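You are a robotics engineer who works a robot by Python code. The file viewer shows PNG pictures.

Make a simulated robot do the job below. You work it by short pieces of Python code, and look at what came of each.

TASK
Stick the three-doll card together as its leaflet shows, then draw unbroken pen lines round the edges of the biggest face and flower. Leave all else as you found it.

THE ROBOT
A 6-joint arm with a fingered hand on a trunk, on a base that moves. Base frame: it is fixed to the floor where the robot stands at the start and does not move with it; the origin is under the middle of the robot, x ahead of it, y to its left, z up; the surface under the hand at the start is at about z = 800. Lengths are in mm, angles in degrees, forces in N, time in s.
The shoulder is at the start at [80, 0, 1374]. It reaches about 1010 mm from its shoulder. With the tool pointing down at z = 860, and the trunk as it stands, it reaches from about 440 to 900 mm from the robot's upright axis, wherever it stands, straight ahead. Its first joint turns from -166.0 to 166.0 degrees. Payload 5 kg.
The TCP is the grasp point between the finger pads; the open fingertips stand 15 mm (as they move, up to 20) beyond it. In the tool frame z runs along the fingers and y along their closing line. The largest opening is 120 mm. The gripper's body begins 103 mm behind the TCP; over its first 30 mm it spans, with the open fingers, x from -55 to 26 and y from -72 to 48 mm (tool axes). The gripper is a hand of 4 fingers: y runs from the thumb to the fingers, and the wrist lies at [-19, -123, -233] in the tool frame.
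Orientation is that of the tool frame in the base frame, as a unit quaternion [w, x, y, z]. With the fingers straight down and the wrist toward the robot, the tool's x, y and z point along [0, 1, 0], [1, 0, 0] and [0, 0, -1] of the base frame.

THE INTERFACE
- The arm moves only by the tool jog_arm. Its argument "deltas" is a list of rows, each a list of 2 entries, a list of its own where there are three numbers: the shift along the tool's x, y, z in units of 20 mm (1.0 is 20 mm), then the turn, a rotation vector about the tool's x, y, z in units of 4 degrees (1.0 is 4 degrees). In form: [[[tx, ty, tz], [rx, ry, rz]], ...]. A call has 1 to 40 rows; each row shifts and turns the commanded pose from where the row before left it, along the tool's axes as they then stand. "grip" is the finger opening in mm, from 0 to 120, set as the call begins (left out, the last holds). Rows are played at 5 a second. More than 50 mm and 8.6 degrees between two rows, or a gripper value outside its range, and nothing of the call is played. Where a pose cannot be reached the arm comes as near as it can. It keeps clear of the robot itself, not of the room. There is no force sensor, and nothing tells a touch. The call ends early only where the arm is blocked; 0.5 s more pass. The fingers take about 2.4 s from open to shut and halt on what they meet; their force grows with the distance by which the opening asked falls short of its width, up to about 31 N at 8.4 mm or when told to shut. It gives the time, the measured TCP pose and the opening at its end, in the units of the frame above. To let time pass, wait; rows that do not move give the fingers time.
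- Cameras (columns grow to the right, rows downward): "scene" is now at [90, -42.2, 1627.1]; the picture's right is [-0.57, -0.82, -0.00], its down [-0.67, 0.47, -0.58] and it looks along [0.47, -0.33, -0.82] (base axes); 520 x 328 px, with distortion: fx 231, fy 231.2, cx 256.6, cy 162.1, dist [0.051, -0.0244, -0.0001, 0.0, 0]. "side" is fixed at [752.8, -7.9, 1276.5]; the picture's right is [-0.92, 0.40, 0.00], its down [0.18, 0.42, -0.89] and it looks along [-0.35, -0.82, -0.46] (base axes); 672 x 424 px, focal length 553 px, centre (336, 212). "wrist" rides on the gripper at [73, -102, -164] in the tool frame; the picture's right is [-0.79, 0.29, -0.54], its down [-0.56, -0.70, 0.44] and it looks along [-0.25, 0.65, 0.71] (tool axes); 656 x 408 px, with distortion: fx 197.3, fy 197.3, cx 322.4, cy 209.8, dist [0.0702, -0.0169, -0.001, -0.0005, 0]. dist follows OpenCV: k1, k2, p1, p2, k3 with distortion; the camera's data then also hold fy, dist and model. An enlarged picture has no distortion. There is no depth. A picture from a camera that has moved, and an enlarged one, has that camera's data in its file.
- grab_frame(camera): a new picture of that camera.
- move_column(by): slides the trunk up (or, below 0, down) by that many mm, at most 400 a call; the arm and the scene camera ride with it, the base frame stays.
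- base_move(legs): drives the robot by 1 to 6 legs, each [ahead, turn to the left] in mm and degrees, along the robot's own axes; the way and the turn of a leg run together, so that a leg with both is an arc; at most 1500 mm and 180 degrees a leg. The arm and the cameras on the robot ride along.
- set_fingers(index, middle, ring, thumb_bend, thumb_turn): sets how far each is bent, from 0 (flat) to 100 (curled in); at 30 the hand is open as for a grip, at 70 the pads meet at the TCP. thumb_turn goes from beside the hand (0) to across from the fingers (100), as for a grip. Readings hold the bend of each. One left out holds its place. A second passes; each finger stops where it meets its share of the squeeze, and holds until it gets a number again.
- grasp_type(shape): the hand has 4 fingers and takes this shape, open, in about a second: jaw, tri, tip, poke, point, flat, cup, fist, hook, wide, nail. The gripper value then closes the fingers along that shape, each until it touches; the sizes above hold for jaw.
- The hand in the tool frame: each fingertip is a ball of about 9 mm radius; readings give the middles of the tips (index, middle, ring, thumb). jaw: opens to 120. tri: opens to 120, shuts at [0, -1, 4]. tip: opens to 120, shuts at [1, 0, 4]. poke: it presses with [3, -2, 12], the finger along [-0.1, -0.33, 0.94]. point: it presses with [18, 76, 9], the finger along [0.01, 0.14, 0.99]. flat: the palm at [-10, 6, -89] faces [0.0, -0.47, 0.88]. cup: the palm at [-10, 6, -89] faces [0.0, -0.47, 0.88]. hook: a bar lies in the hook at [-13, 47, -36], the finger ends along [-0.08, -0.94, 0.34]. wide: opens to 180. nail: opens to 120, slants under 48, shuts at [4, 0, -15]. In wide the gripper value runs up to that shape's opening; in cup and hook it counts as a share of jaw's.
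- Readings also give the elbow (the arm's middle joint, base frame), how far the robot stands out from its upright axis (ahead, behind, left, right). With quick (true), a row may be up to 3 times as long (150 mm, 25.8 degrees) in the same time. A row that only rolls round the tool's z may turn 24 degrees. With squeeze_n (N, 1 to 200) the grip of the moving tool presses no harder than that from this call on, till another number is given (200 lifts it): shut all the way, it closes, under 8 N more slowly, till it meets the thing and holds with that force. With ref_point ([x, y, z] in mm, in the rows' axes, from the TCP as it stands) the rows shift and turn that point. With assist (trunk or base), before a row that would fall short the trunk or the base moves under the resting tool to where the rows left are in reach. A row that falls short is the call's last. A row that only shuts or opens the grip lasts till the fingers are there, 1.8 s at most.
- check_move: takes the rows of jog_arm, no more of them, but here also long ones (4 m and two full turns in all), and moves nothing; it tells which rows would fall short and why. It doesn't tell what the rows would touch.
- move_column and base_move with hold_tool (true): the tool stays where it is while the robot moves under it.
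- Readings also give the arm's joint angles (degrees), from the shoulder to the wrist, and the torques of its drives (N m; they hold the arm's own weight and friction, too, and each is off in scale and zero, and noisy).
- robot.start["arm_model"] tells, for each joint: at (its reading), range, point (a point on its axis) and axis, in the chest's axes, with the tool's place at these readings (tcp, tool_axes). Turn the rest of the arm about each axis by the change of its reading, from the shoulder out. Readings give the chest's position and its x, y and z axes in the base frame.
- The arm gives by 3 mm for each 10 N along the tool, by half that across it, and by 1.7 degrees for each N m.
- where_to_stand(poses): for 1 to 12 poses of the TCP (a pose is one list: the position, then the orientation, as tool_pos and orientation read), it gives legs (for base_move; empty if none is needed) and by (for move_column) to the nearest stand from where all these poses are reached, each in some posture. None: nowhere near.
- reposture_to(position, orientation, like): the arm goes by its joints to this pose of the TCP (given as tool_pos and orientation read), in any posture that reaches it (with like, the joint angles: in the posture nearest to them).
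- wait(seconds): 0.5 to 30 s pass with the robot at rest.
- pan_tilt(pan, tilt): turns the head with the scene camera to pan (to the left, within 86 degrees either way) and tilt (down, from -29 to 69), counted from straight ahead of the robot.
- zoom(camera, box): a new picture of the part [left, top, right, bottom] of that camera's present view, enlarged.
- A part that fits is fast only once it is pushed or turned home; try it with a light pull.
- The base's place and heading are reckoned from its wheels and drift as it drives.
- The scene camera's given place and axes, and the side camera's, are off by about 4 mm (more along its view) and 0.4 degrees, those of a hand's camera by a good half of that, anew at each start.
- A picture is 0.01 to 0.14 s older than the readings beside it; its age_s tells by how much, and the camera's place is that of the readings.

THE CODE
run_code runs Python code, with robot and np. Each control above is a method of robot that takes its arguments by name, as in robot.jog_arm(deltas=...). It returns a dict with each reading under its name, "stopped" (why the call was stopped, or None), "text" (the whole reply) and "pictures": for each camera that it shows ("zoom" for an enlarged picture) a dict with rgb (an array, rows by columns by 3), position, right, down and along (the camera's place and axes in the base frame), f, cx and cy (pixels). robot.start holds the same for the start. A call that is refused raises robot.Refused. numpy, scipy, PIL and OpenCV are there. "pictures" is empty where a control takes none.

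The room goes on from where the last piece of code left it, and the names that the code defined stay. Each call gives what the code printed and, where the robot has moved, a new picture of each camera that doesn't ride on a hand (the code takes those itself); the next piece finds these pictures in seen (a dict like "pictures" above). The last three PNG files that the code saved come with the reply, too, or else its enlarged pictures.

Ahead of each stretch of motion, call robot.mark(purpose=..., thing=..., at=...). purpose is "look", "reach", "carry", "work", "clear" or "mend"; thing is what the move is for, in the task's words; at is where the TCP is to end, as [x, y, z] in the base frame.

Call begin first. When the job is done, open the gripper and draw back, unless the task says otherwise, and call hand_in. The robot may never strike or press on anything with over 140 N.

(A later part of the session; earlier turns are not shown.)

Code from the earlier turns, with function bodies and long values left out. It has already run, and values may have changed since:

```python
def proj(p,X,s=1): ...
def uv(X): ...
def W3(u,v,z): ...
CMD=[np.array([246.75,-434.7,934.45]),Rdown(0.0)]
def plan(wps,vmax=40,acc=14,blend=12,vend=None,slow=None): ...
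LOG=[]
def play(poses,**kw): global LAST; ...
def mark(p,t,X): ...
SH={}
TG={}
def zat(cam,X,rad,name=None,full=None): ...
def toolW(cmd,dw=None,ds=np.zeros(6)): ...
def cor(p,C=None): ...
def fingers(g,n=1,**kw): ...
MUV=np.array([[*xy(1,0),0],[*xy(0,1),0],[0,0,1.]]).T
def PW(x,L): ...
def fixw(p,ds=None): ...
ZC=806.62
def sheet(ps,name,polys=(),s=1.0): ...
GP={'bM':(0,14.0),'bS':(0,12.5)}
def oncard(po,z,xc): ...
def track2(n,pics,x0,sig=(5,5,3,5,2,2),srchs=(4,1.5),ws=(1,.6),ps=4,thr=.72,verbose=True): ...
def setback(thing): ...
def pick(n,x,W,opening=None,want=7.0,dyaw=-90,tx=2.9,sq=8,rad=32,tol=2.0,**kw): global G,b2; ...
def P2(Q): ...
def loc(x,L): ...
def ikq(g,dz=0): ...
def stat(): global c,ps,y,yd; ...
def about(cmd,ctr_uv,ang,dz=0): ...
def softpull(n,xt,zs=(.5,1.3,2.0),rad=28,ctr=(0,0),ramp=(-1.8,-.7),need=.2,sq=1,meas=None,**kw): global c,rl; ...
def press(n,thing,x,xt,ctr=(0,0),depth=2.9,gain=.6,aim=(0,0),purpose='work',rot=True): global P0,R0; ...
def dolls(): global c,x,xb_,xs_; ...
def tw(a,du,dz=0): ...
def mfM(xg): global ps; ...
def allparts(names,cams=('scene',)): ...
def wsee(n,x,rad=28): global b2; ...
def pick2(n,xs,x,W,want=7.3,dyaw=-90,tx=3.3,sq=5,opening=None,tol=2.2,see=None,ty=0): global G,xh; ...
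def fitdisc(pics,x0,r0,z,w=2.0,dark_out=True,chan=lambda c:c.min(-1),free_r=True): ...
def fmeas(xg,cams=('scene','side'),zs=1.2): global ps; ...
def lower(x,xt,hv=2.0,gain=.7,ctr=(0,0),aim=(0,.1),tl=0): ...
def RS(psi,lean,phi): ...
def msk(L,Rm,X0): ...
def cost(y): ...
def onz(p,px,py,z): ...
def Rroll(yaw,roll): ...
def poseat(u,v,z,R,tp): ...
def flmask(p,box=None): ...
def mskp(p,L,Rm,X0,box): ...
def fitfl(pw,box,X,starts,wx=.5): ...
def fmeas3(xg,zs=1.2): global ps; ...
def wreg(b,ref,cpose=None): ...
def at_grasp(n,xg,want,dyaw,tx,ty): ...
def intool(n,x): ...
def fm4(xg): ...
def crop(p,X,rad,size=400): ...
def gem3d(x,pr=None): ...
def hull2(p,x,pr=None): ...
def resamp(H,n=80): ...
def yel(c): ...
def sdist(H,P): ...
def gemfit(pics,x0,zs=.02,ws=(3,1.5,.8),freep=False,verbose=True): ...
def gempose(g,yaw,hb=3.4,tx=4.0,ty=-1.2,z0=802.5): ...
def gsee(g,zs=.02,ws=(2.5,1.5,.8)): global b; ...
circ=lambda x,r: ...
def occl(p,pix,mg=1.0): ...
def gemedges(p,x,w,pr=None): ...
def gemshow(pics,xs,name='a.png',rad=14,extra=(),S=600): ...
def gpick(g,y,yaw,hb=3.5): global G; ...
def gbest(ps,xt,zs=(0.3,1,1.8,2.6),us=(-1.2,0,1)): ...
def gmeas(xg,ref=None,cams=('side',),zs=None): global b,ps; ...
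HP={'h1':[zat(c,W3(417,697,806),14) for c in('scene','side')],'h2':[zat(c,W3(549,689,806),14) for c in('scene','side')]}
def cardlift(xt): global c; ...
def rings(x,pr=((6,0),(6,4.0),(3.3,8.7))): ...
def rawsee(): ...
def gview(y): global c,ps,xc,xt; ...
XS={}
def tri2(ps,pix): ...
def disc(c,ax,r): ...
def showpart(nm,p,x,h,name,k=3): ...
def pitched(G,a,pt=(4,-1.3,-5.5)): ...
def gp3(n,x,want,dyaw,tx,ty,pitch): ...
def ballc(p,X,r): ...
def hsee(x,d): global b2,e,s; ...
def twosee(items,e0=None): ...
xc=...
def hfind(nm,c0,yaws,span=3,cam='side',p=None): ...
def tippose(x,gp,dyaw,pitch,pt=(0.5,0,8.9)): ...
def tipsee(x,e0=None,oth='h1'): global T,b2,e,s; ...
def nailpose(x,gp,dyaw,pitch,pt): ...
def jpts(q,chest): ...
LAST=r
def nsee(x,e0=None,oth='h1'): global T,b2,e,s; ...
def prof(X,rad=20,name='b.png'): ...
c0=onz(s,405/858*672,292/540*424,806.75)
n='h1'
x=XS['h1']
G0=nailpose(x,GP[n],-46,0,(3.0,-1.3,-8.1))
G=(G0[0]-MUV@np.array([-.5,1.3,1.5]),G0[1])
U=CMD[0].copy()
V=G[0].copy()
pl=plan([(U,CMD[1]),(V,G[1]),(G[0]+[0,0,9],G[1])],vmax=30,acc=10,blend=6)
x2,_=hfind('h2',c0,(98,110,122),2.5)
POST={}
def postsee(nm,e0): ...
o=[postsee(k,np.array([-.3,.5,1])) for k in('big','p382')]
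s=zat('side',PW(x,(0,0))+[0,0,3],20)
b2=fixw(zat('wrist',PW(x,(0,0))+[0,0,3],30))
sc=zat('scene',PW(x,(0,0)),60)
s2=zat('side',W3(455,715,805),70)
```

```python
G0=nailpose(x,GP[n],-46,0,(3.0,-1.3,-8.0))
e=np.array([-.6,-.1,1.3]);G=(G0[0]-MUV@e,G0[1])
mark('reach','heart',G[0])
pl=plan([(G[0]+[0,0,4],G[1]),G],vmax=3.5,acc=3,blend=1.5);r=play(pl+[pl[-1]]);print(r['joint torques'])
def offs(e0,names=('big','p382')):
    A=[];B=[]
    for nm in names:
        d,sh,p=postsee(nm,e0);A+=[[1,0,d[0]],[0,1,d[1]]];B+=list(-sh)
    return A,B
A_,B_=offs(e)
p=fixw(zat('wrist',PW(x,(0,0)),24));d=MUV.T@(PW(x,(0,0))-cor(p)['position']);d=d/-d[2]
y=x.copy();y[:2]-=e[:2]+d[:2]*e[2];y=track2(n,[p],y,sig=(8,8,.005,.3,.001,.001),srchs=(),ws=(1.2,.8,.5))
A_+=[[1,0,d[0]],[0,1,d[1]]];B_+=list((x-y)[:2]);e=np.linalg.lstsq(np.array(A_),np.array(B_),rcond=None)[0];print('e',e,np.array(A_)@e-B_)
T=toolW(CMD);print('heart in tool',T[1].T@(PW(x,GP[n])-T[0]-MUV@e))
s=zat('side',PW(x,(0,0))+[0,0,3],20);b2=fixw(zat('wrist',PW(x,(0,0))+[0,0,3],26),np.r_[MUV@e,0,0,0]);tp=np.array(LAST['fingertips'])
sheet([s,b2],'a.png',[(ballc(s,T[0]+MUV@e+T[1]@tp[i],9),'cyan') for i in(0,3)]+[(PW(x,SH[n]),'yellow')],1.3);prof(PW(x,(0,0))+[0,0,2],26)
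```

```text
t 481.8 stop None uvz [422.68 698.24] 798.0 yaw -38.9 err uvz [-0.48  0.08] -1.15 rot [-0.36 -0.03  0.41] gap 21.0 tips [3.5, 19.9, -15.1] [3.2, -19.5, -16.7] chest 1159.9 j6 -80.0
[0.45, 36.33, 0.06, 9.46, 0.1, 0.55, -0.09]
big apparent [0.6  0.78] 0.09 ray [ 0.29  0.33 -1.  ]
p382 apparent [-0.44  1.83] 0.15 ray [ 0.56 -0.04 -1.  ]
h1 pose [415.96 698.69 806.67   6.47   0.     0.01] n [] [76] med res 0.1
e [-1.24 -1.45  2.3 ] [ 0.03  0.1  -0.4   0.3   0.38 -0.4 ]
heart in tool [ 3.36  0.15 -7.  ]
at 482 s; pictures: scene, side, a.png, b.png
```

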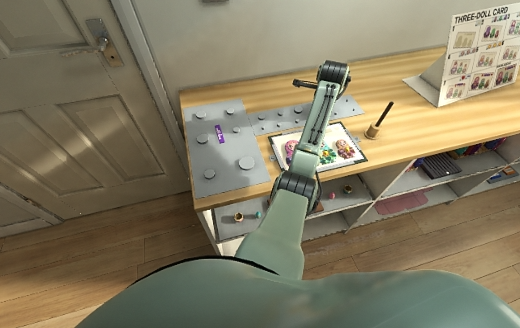

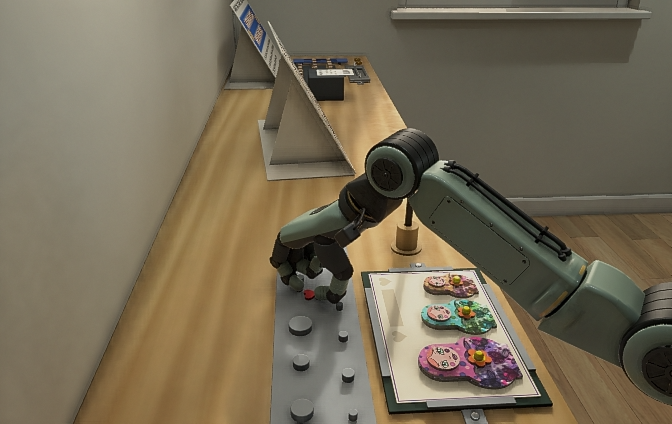

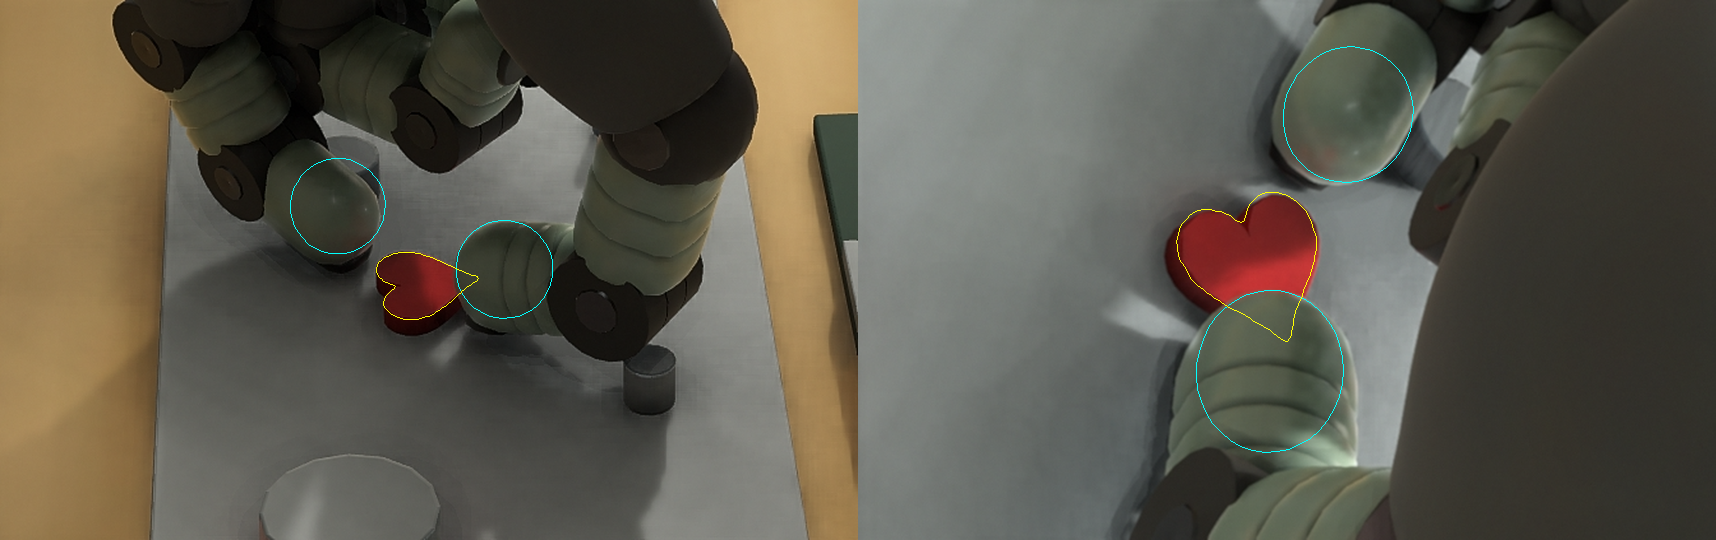

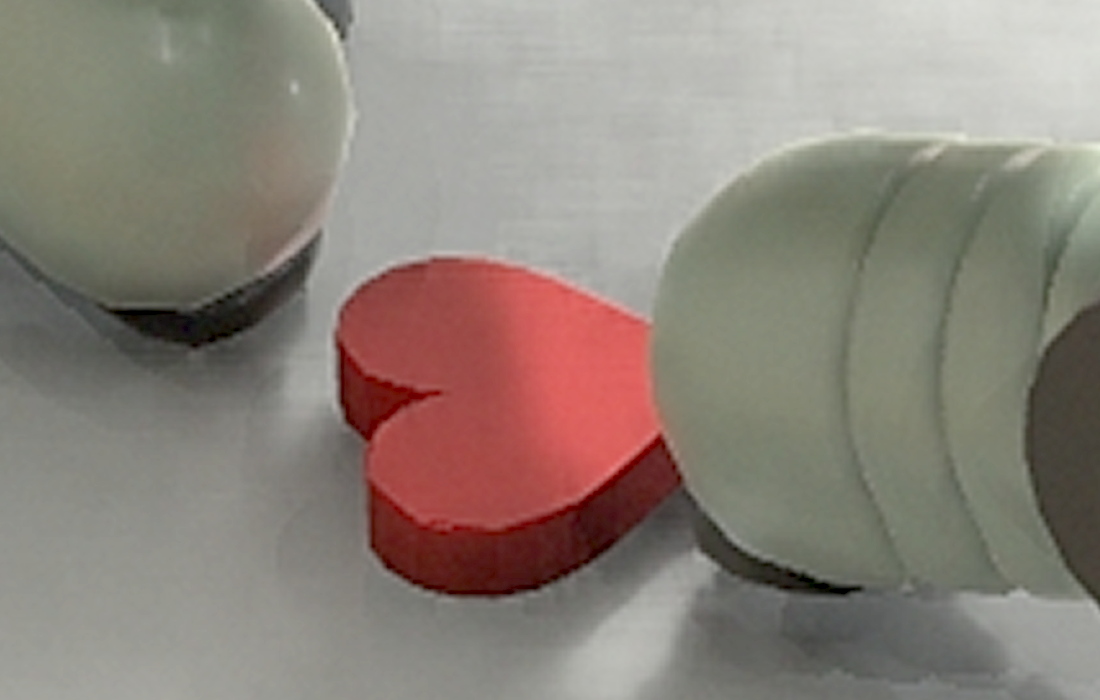

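```python
def hoff(x,n,e0,names=('big','p382'),wt=1.0):
    A_,B_=offs(e0,names)
    p=fixw(zat('wrist',PW(x,(0,0)),24));d=MUV.T@(PW(x,(0,0))-cor(p)['position']);d=d/-d[2]
    y=x.copy();y[:2]-=e0[:2]+d[:2]*e0[2];y=track2(n,[p],y,sig=(8,8,.005,.3,.001,.001),srchs=(),ws=(1.2,.8,.5))
    A_+=[[1,0,d[0]],[0,1,d[1]]];B_+=list((x-y)[:2]);A_=np.array(A_);B_=np.array(B_);W=np.ones(len(B_));W[-2:]=wt
    e=np.linalg.lstsq(A_*W[:,None],B_*W,rcond=None)[0];print('e',e,A_@e-B_)
    T=toolW(CMD);t=T[1].T@(PW(x,GP[n])-T[0]-MUV@e);print('heart in tool',t);return e,t
def hshow(x,n,e,rad=26):
    global s,b2
    T=toolW(CMD);s=zat('side',PW(x,(0,0))+[0,0,3],20);b2=fixw(zat('wrist',PW(x,(0,0))+[0,0,3],26),np.r_[MUV@e,0,0,0]);tp=np.array(LAST['fingertips'])
    sheet([s,b2],'a.png',[(ballc(s,T[0]+MUV@e+T[1]@tp[i],9),'cyan') for i in(0,3)]+[(PW(x,SH[n]),'yellow')],1.3);prof(PW(x,(0,0))+[0,0,2],rad)
e,t=hoff(x,n,e,wt=3)
d=CMD[1]@(t-np.array([3.0,-1.3,-7.9]));print(uv(d),d[2])
P=CMD[0]+d;r=play([(P,CMD[1])]*2);print(r['joint torques'])
e,t=hoff(x,n,e,wt=3);hshow(x,n,e)
```

```text
big apparent [0.61 0.79] 0.09 ray [ 0.29  0.33 -1.  ]
p382 apparent [-0.46  1.85] 0.2 ray [ 0.56 -0.04 -1.  ]
h1 pose [415.97 698.68 806.67   6.48   0.     0.01] n [] [76] med res 0.1
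e [-1.19 -1.05  1.82] [-0.05  0.34 -0.64  0.74  0.08 -0.12]
heart in tool [ 3.15 -0.19 -7.49]
[0.59 0.96] -0.41133628823981516
t 482.4 stop None uvz [420.97 700.08] 797.9 yaw -38.9 err uvz [-2.78  0.97] -0.84 rot [-0.25 -0.    0.41] gap 21.2 tips [3.5, 19.9, -15.1] [2.3, -20.2, -15.8] chest 1159.9 j6 -79.8
[0.37, 35.39, -0.36, 10.18, 0.48, 0.7, -0.05]
big apparent [0.51 0.86] 0.1 ray [ 0.29  0.33 -1.  ]
p382 apparent [-0.57  1.99] 0.19 ray [ 0.56 -0.04 -1.  ]
h1 pose [415.88 698.77 806.67   6.46   0.     0.01] n [] [76] med res 0.1
e [-1.11 -1.14  1.84] [-0.07  0.33 -0.66  0.77  0.08 -0.12]
heart in tool [ 3.12 -1.29 -7.88]
at 482 s; pictures: scene, side, a.png, b.png
```

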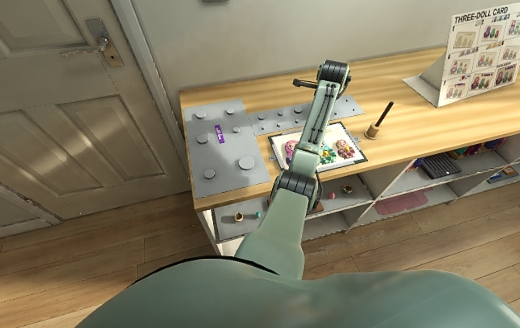

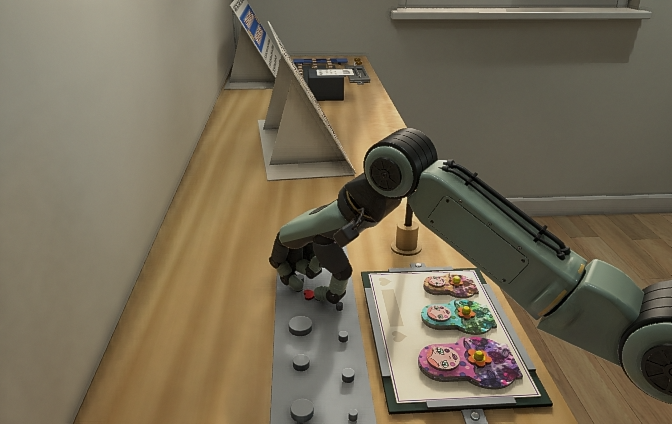

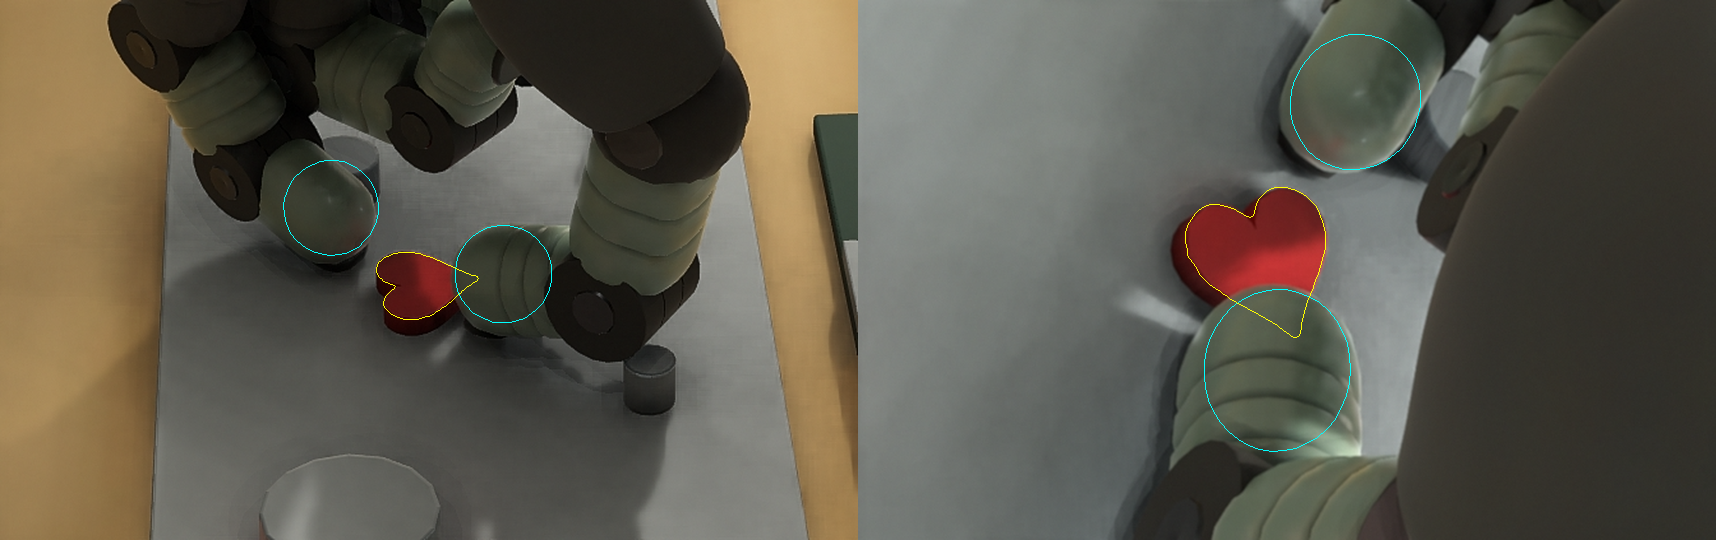

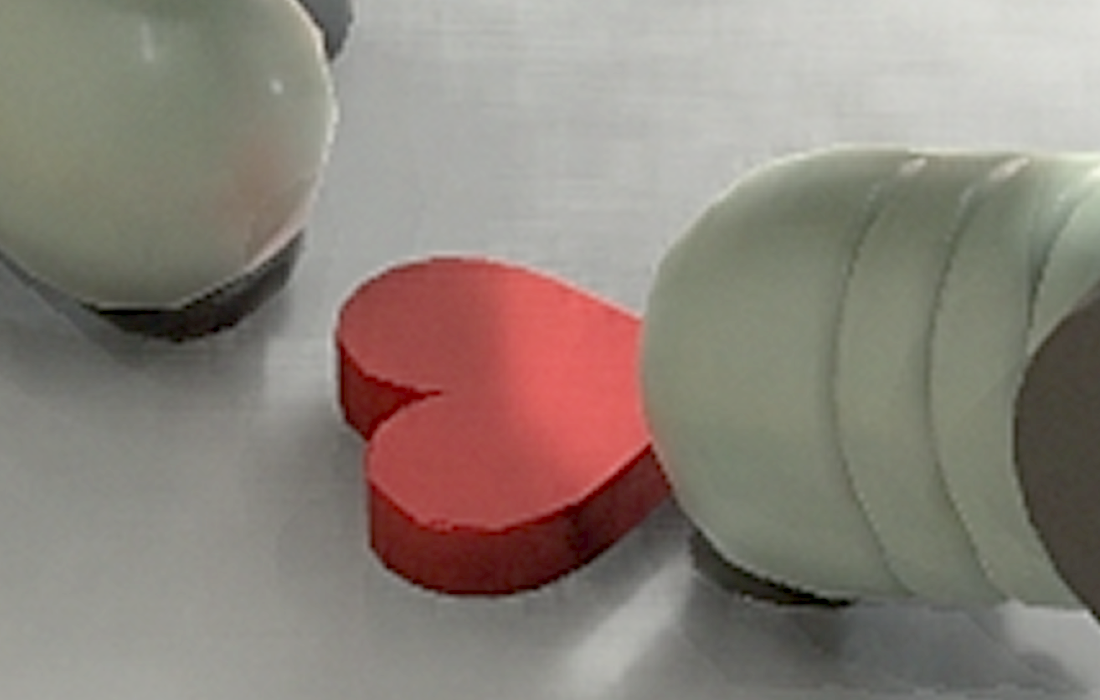

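```python
r=fingers(0,1,squeeze_n=2);print(r['joint torques'],r['bend'])
y,_=hfind(n,x[:2],(x[3]-6,x[3],x[3]+6),span=1);print(y-x)
hshow(y,n,e)
```

```text
t 483.5 stop None uvz [422.28 699.06] 796.9 yaw -38.9 err uvz [-1.46 -0.06] -1.84 rot [-0.25 -0.    0.41] gap 15.0 tips [4.5, 15.6, -14.8] [3.0, -18.0, -17.5] chest 1159.9 j6 -79.6
[0.13, 35.58, -0.64, 10.68, 0.17, 0.55, -0.06] [73.0, 95.0, 97.0, 48.0, 100.0]
(73, array([416.9 , 698.76, 806.75,   9.73,   0.  ,   0.  ]))
[ 0.82  0.61  0.08  3.17 -0.   -0.01]
at 487 s; pictures: scene, side, a.png, b.png
```

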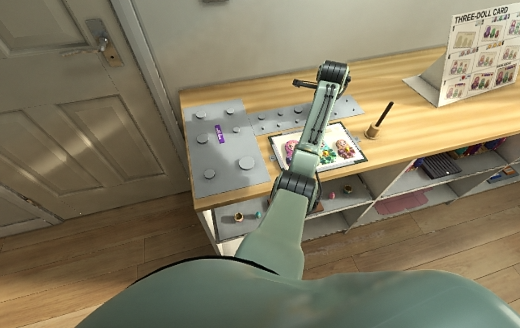

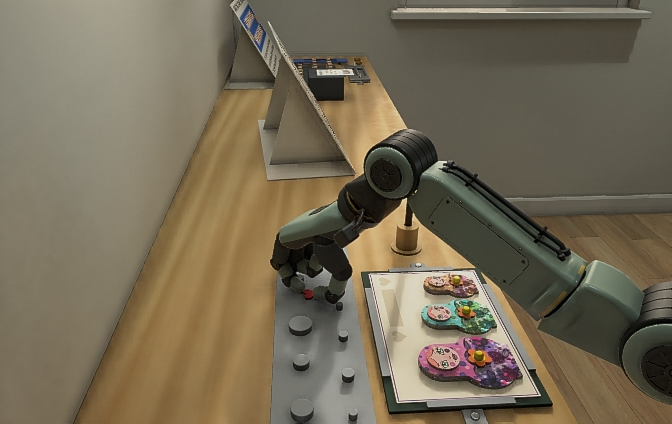

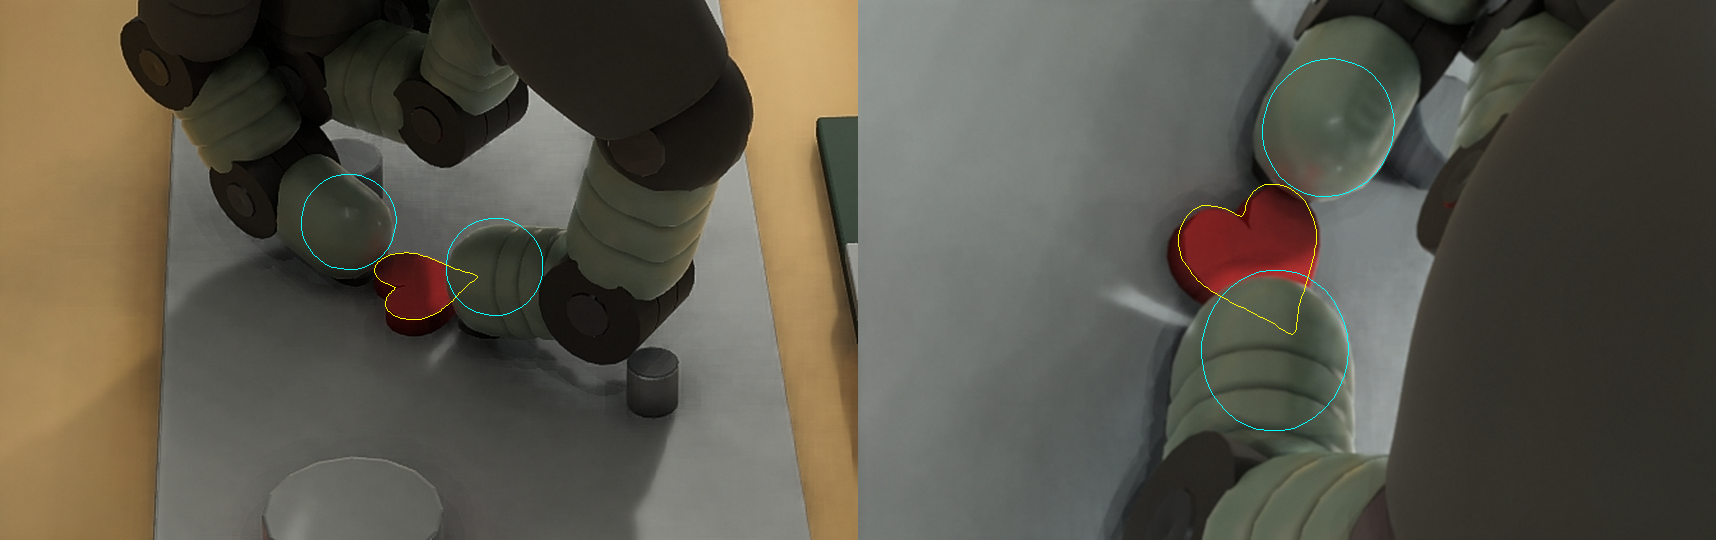

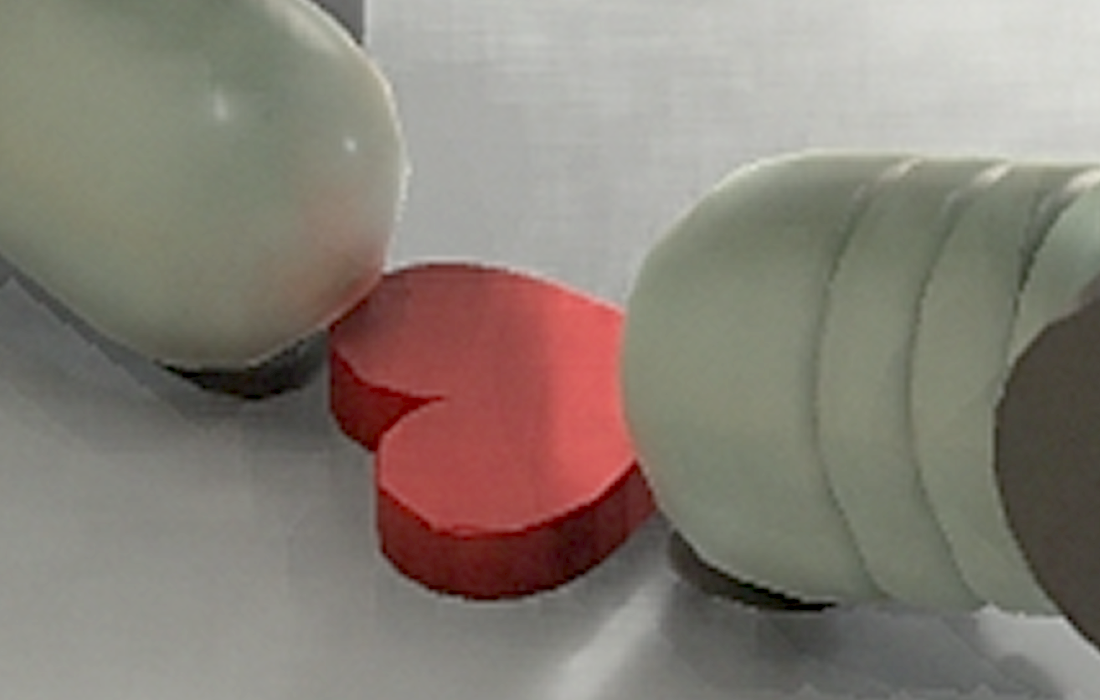

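```python
r=robot.grab_frame(camera='wrist');print({k:v for k,v in r.items() if k in('time','finger_gap','fingertips','bend','tool_pos','joint torques')});print(r['text'][:600])
y,_=hfind(n,y[:2],(y[3]-4,y[3],y[3]+4),span=.7);print(y-x)
hshow(y,n,e)
```

```text
{}
taken
(71, array([416.92, 698.74, 806.75,  10.19,   0.  ,   0.  ]))
[ 0.85  0.59  0.08  3.62 -0.   -0.01]
at 492 s; pictures: a.png, b.png
```

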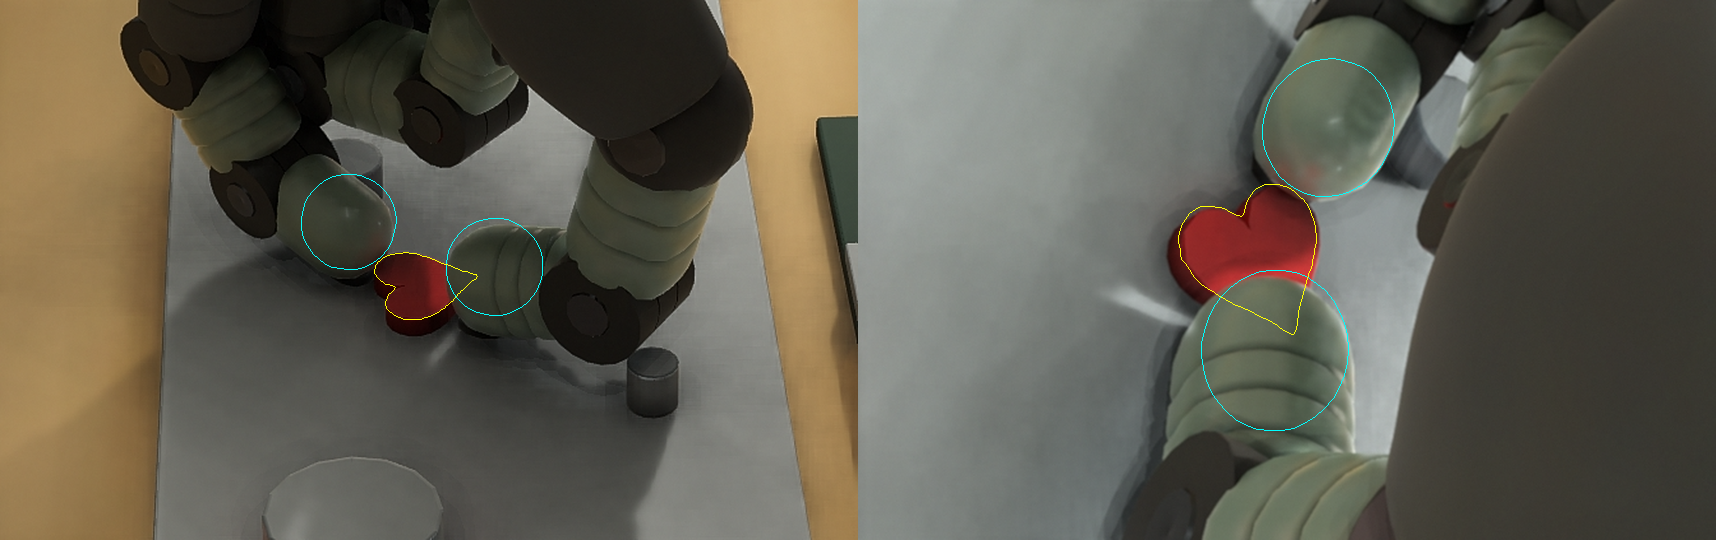

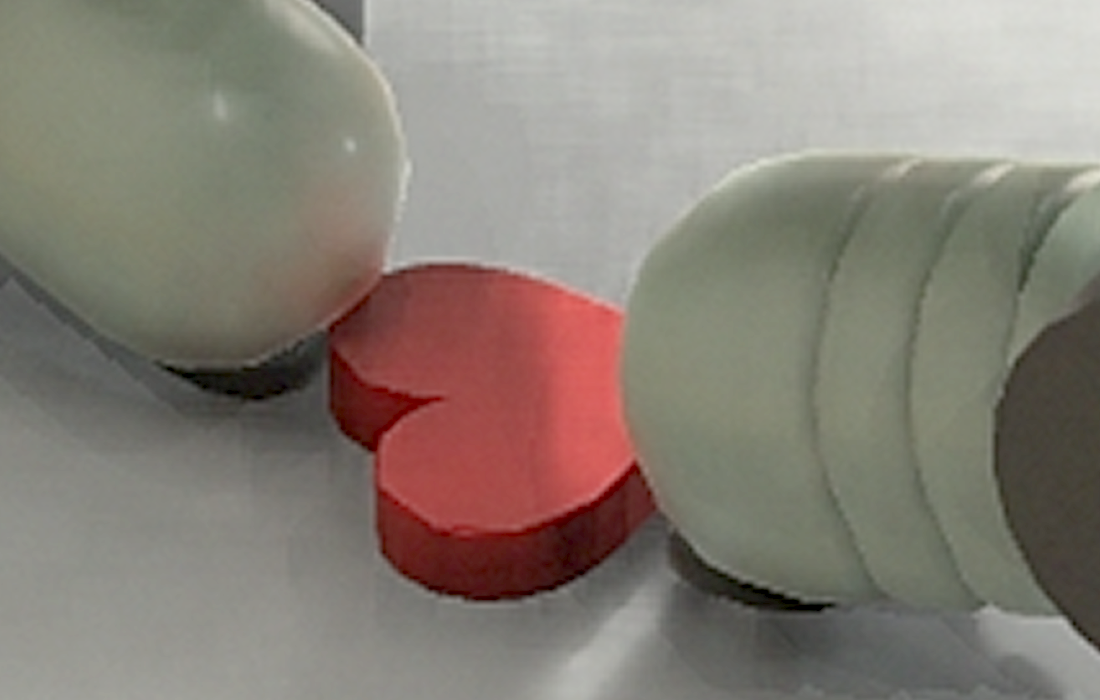

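```python
r=fingers(0,2,squeeze_n=4);print(r['joint torques'],r['bend'])
y,_=hfind(n,y[:2],(y[3]-4,y[3],y[3]+4),span=.7);print(y-x)
hshow(y,n,e)
for l in LOG[-32:]:
    print(l[2]['time'],uv(l[0]).round(1),l[0][2].round(1),l[2]['finger_gap'],l[2]['fingertips'][0],l[2]['fingertips'][3],l[2]['joint torques'][1],l[2]['joint torques'][3])
```

```text
t 494.4 stop None uvz [422.31 699.28] 796.9 yaw -38.9 err uvz [-1.43  0.16] -1.84 rot [-0.25 -0.    0.41] gap 14.2 tips [4.5, 15.6, -14.8] [2.8, -18.4, -16.5] chest 1159.9 j6 -79.6
[0.31, 35.42, 0.33, 10.29, 0.16, 0.52, -0.11] [74.0, 98.0, 99.0, 48.0, 100.0]
(68, array([416.94, 698.72, 806.75,  10.28,   0.  ,   0.  ]))
[ 0.87  0.57  0.08  3.72 -0.   -0.01]
436.4 [532.5 693.7] 799.2 0.2 [5.8, 6.4, -14.5] [3.3, -9.0, -17.1] 37.04 9.57
437.9 [547.1 687.3] 797.3 0.2 [5.8, 6.4, -14.5] [3.3, -9.0, -17.1] 40.54 11.45
439.4 [538.6 690. ] 797.3 0.2 [5.8, 6.4, -14.5] [3.1, -7.8, -17.3] 34.81 9.2
441.0 [545.2 687.9] 799.3 0.2 [6.2, 5.1, -14.9] [3.6, -8.8, -17.0] 38.74 9.92
441.8 [545.2 687.9] 806.6 0.2 [5.1, 5.7, -13.9] [3.6, -8.8, -17.0] 42.37 10.99
443.0 [536.3 704.7] 809.3 16.5 [4.0, 18.3, -15.1] [3.8, -20.3, -15.7] 42.27 11.33
444.3 [535.5 705.6] 799.2 17.3 [4.0, 18.3, -15.1] [3.2, -18.3, -16.7] 39.2 9.67
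444.7 [535.7 705. ] 798.2 17.5 [4.0, 18.3, -15.1] [3.2, -18.3, -16.7] 38.4 9.53
445.7 [535.7 705. ] 801.8 17.3 [4.0, 18.3, -15.1] [3.0, -18.8, -16.2] 43.0 11.69
447.1 [535.4 704.5] 799.2 20.9 [3.9, 19.8, -15.3] [3.4, -20.7, -17.5] 42.7 11.62
448.4 [535.4 704.5] 799.2 13.3 [4.8, 15.0, -13.9] [3.7, -18.1, -17.0] 40.13 10.94
449.7 [535.4 704.5] 805.2 0.0 [6.2, 6.4, -13.3] [3.1, -10.4, -15.7] 42.88 11.06
451.9 [521.2 708.2] 802.3 21.6 [3.8, 20.6, -14.7] [1.4, -21.4, -16.0] 42.61 10.83
452.5 [521.  708.6] 799.8 21.6 [3.8, 20.6, -14.7] [1.4, -21.4, -16.0] 42.58 10.94
453.6 [521.  708.6] 799.8 14.3 [4.7, 16.3, -13.9] [2.9, -18.8, -18.2] 41.06 10.55
454.7 [521.  708.6] 812.8 3.1 [6.0, 8.9, -14.8] [3.7, -11.9, -17.4] 43.21 10.96
456.1 [503.9 734.2] 835.0 0.0 [6.2, 5.0, -15.8] [2.6, -8.5, -16.7] 43.12 11.01
460.6 [503.9 734.2] 826.0 22.1 [2.3, 20.1, 5.2] [0.6, -21.9, 4.0] 42.46 11.89
462.1 [505.1 733.2] 817.6 25.8 [2.3, 20.1, 5.2] [0.3, -22.8, 2.2] 40.2 9.21
464.1 [505. 739.] 839.0 23.0 [2.3, 20.1, 5.2] [0.1, -22.2, 3.9] 43.15 12.06
472.1 [505. 739.] 806.0 24.8 [4.1, 21.8, -14.2] [3.2, -21.0, -16.5] 44.27 10.33
473.2 [505.7 738.3] 797.9 24.8 [4.1, 21.8, -14.2] [3.2, -21.0, -16.5] 41.6 10.88
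473.9 [505.4 738.4] 796.7 24.5 [4.1, 21.8, -14.2] [3.2, -21.0, -16.5] 40.77 8.73
475.2 [505.4 737.6] 797.5 25.5 [4.1, 21.8, -14.2] [3.0, -22.5, -15.0] 42.34 11.33
476.5 [505.4 737.6] 797.5 15.1 [4.2, 16.3, -14.2] [3.1, -18.3, -16.6] 42.09 10.01
478.0 [503.7 731.9] 803.0 0.1 [6.0, 7.0, -14.3] [2.7, -11.2, -15.8] 43.79 10.66
478.7 [503.7 731.9] 807.9 0.1 [6.3, 5.8, -14.6] [2.4, -8.6, -16.9] 44.29 10.4
480.5 [423.1 696.8] 807.8 21.0 [3.5, 19.9, -15.1] [3.2, -19.5, -16.7] 38.23 11.03
481.8 [423.2 698.2] 799.1 21.0 [3.5, 19.9, -15.1] [3.2, -19.5, -16.7] 36.33 9.46
482.4 [423.7 699.1] 798.7 21.2 [3.5, 19.9, -15.1] [2.3, -20.2, -15.8] 35.39 10.18
483.5 [423.7 699.1] 798.7 15.0 [4.5, 15.6, -14.8] [3.0, -18.0, -17.5] 35.58 10.68
494.4 [423.7 699.1] 798.7 14.2 [4.5, 15.6, -14.8] [2.8, -18.4, -16.5] 35.42 10.29
at 494 s; pictures: scene, side, a.png, b.png
```

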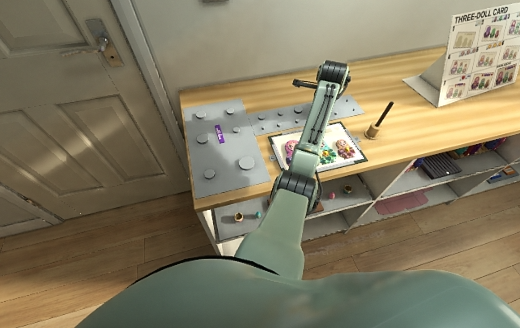

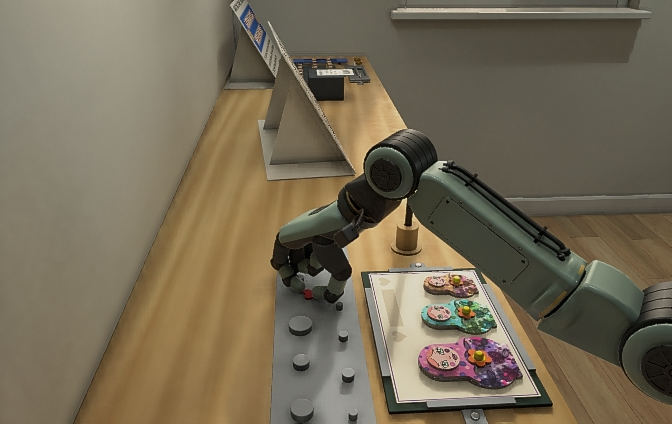

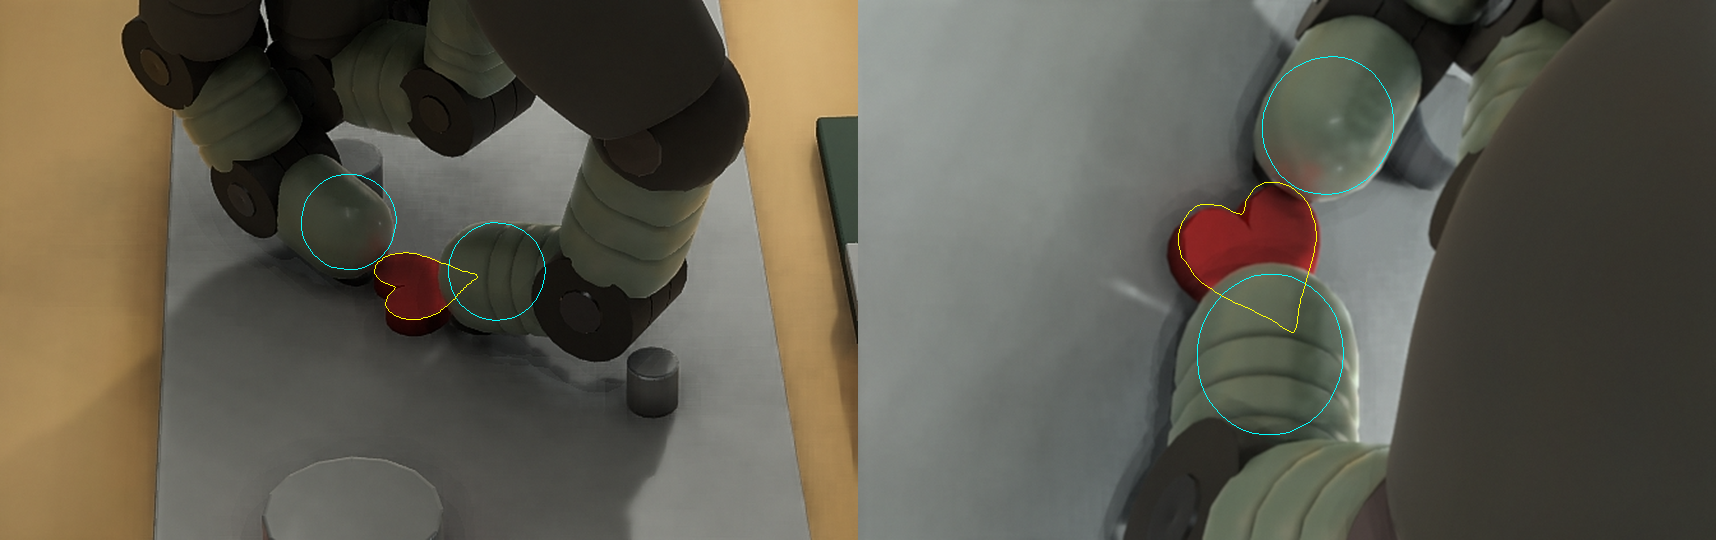

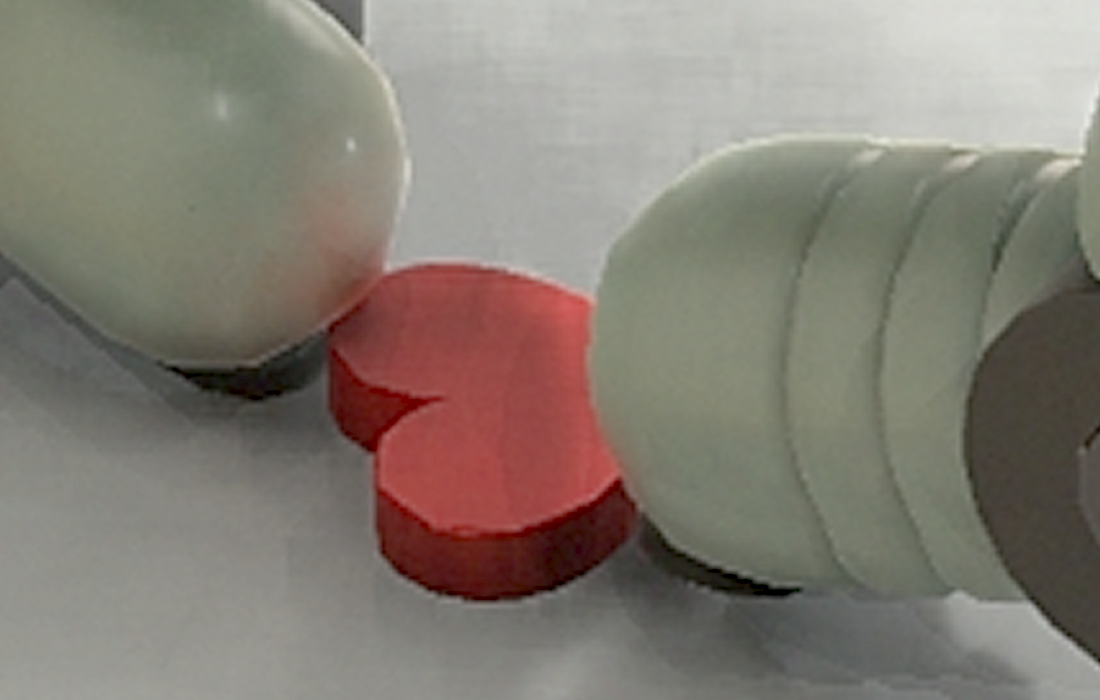

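```python
def hinfo(y,e):
    T=toolW(CMD);f=lambda L:T[1].T@(PW(y,L)-T[0]-MUV@e)
    print('GP',f(GP[n]),'lobe c',f((5.6,4.0)),'flank a',f((-6.6,-3.1)),'flank b',f((-2.5,-6.7)))
hinfo(y,e)
Pg=CMD[0].copy();mark('carry','heart',Pg+[0,0,20])
r=play([(Pg+[0,0,d],CMD[1]) for d in(.4,.8,.8)],grip=0,squeeze_n=3);print(r['joint torques'],r['bend'])
y,_=hfind(n,y[:2],(y[3]-4,y[3],y[3]+4),span=.7);print(y-x)
e,t=hoff(y,n,e,wt=.01);hinfo(y,e)
hshow(y,n,e)
```

```text
GP [ 2.99 -0.24 -7.96] lobe c [ 3.15  3.82 -7.96] flank a [  5.62 -10.07  -7.96] flank b [ 0.22 -9.27 -7.96]
t 495.1 stop None uvz [422.34 699.18] 797.0 yaw -38.9 err uvz [-1.4   0.07] -2.54 rot [-0.25 -0.    0.41] gap 13.4 tips [4.5, 15.6, -14.8] [2.8, -18.4, -16.5] chest 1159.9 j6 -79.6
[1.0, 36.11, 0.23, 10.02, 0.01, 0.41, 0.02] [73.0, 98.0, 99.0, 48.0, 100.0]
(68, array([416.99, 698.74, 806.75,  10.68,   0.  ,   0.  ]))
[ 0.91  0.6   0.08  4.11 -0.   -0.01]
big apparent [0.94 0.7 ] 0.09 ray [ 0.29  0.32 -1.  ]
p382 apparent [-0.21  0.57] 0.5 ray [ 0.55 -0.04 -1.  ]
h1 pose [417.69 699.04 806.75  10.67   0.     0.  ] n [] [61] med res 0.06
e [-0.9  -0.82  1.27] [ 0.41  0.3  -0.41 -0.3   0.76 -0.25]
heart in tool [ 2.95 -0.57 -7.73]
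GP [ 2.95 -0.57 -7.73] lobe c [ 3.14  3.5  -7.73] flank a [  5.51 -10.42  -7.73] flank b [ 0.12 -9.58 -7.73]
at 495 s; pictures: scene, side, a.png, b.png
```

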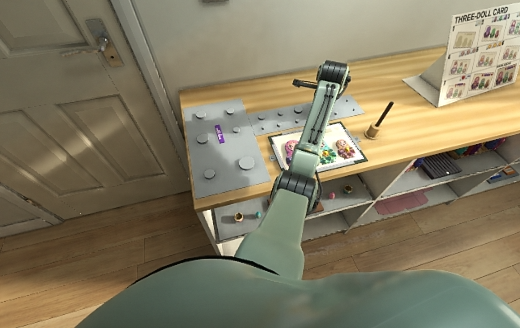

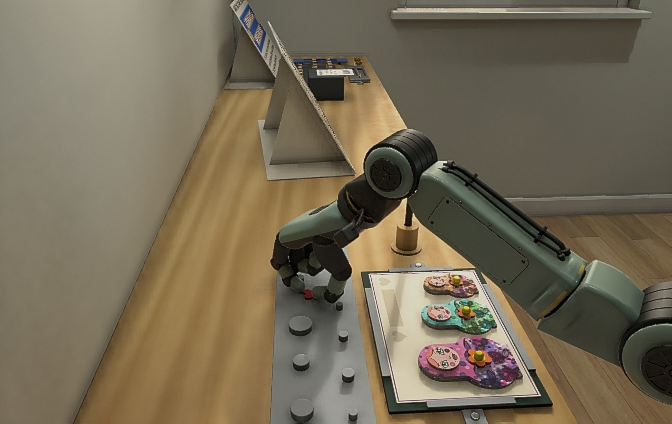

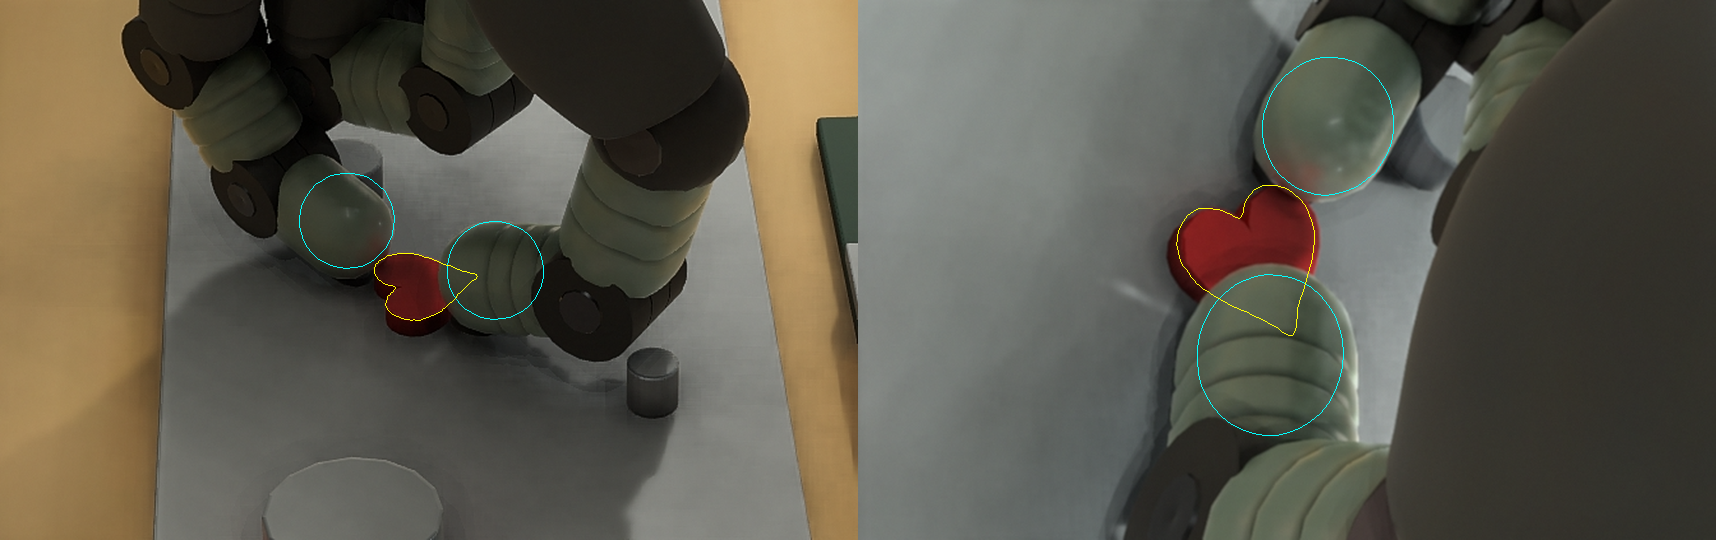

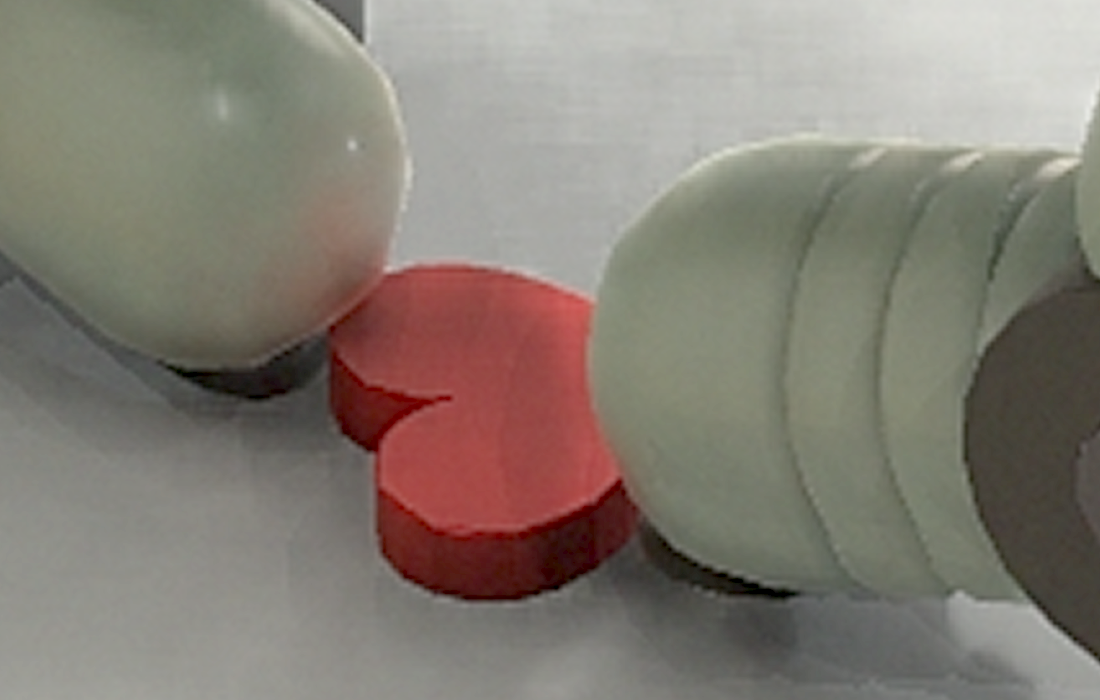

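```python
r=play([(Pg+[0,0,d],CMD[1]) for d in(1.3,1.8,1.8)]);print(r['joint torques'],r['bend'])
y,_=hfind(n,y[:2],(y[3]-4,y[3],y[3]+4),span=.7);print(y-x)
e,t=hoff(y,n,e,wt=.01);hinfo(y,e)
hshow(y,n,e)
```

```text
t 496.0 stop None uvz [423.12 700.3 ] 797.9 yaw -38.9 err uvz [-0.63  1.19] -2.64 rot [-0.14  0.03  0.4 ] gap 12.8 tips [4.5, 15.6, -14.8] [2.8, -18.4, -16.5] chest 1159.9 j6 -79.7
[0.02, 38.4, -0.17, 11.75, 0.24, 0.88, 0.07] [74.0, 97.0, 99.0, 48.0, 100.0]
(68, array([416.93, 698.72, 806.75,  10.33,   0.  ,   0.  ]))
[ 0.85  0.57  0.08  3.76 -0.   -0.01]
big apparent [0.97 0.47] 0.1 ray [ 0.29  0.32 -1.  ]
p382 apparent [0.3  0.62] 0.54 ray [ 0.55 -0.04 -1.  ]
h1 pose [417.97 698.79 806.75  10.3   -0.     0.  ] n [] [65] med res 0.04
e [-1.11 -0.71  1.14] [ 0.18  0.13 -0.18 -0.13  0.79 -0.39]
heart in tool [ 2.73 -0.59 -6.86]
GP [ 2.73 -0.59 -6.86] lobe c [ 2.9   3.47 -6.86] flank a [  5.36 -10.42  -6.86] flank b [-0.04 -9.62 -6.86]
at 496 s; pictures: scene, side, a.png, b.png
```

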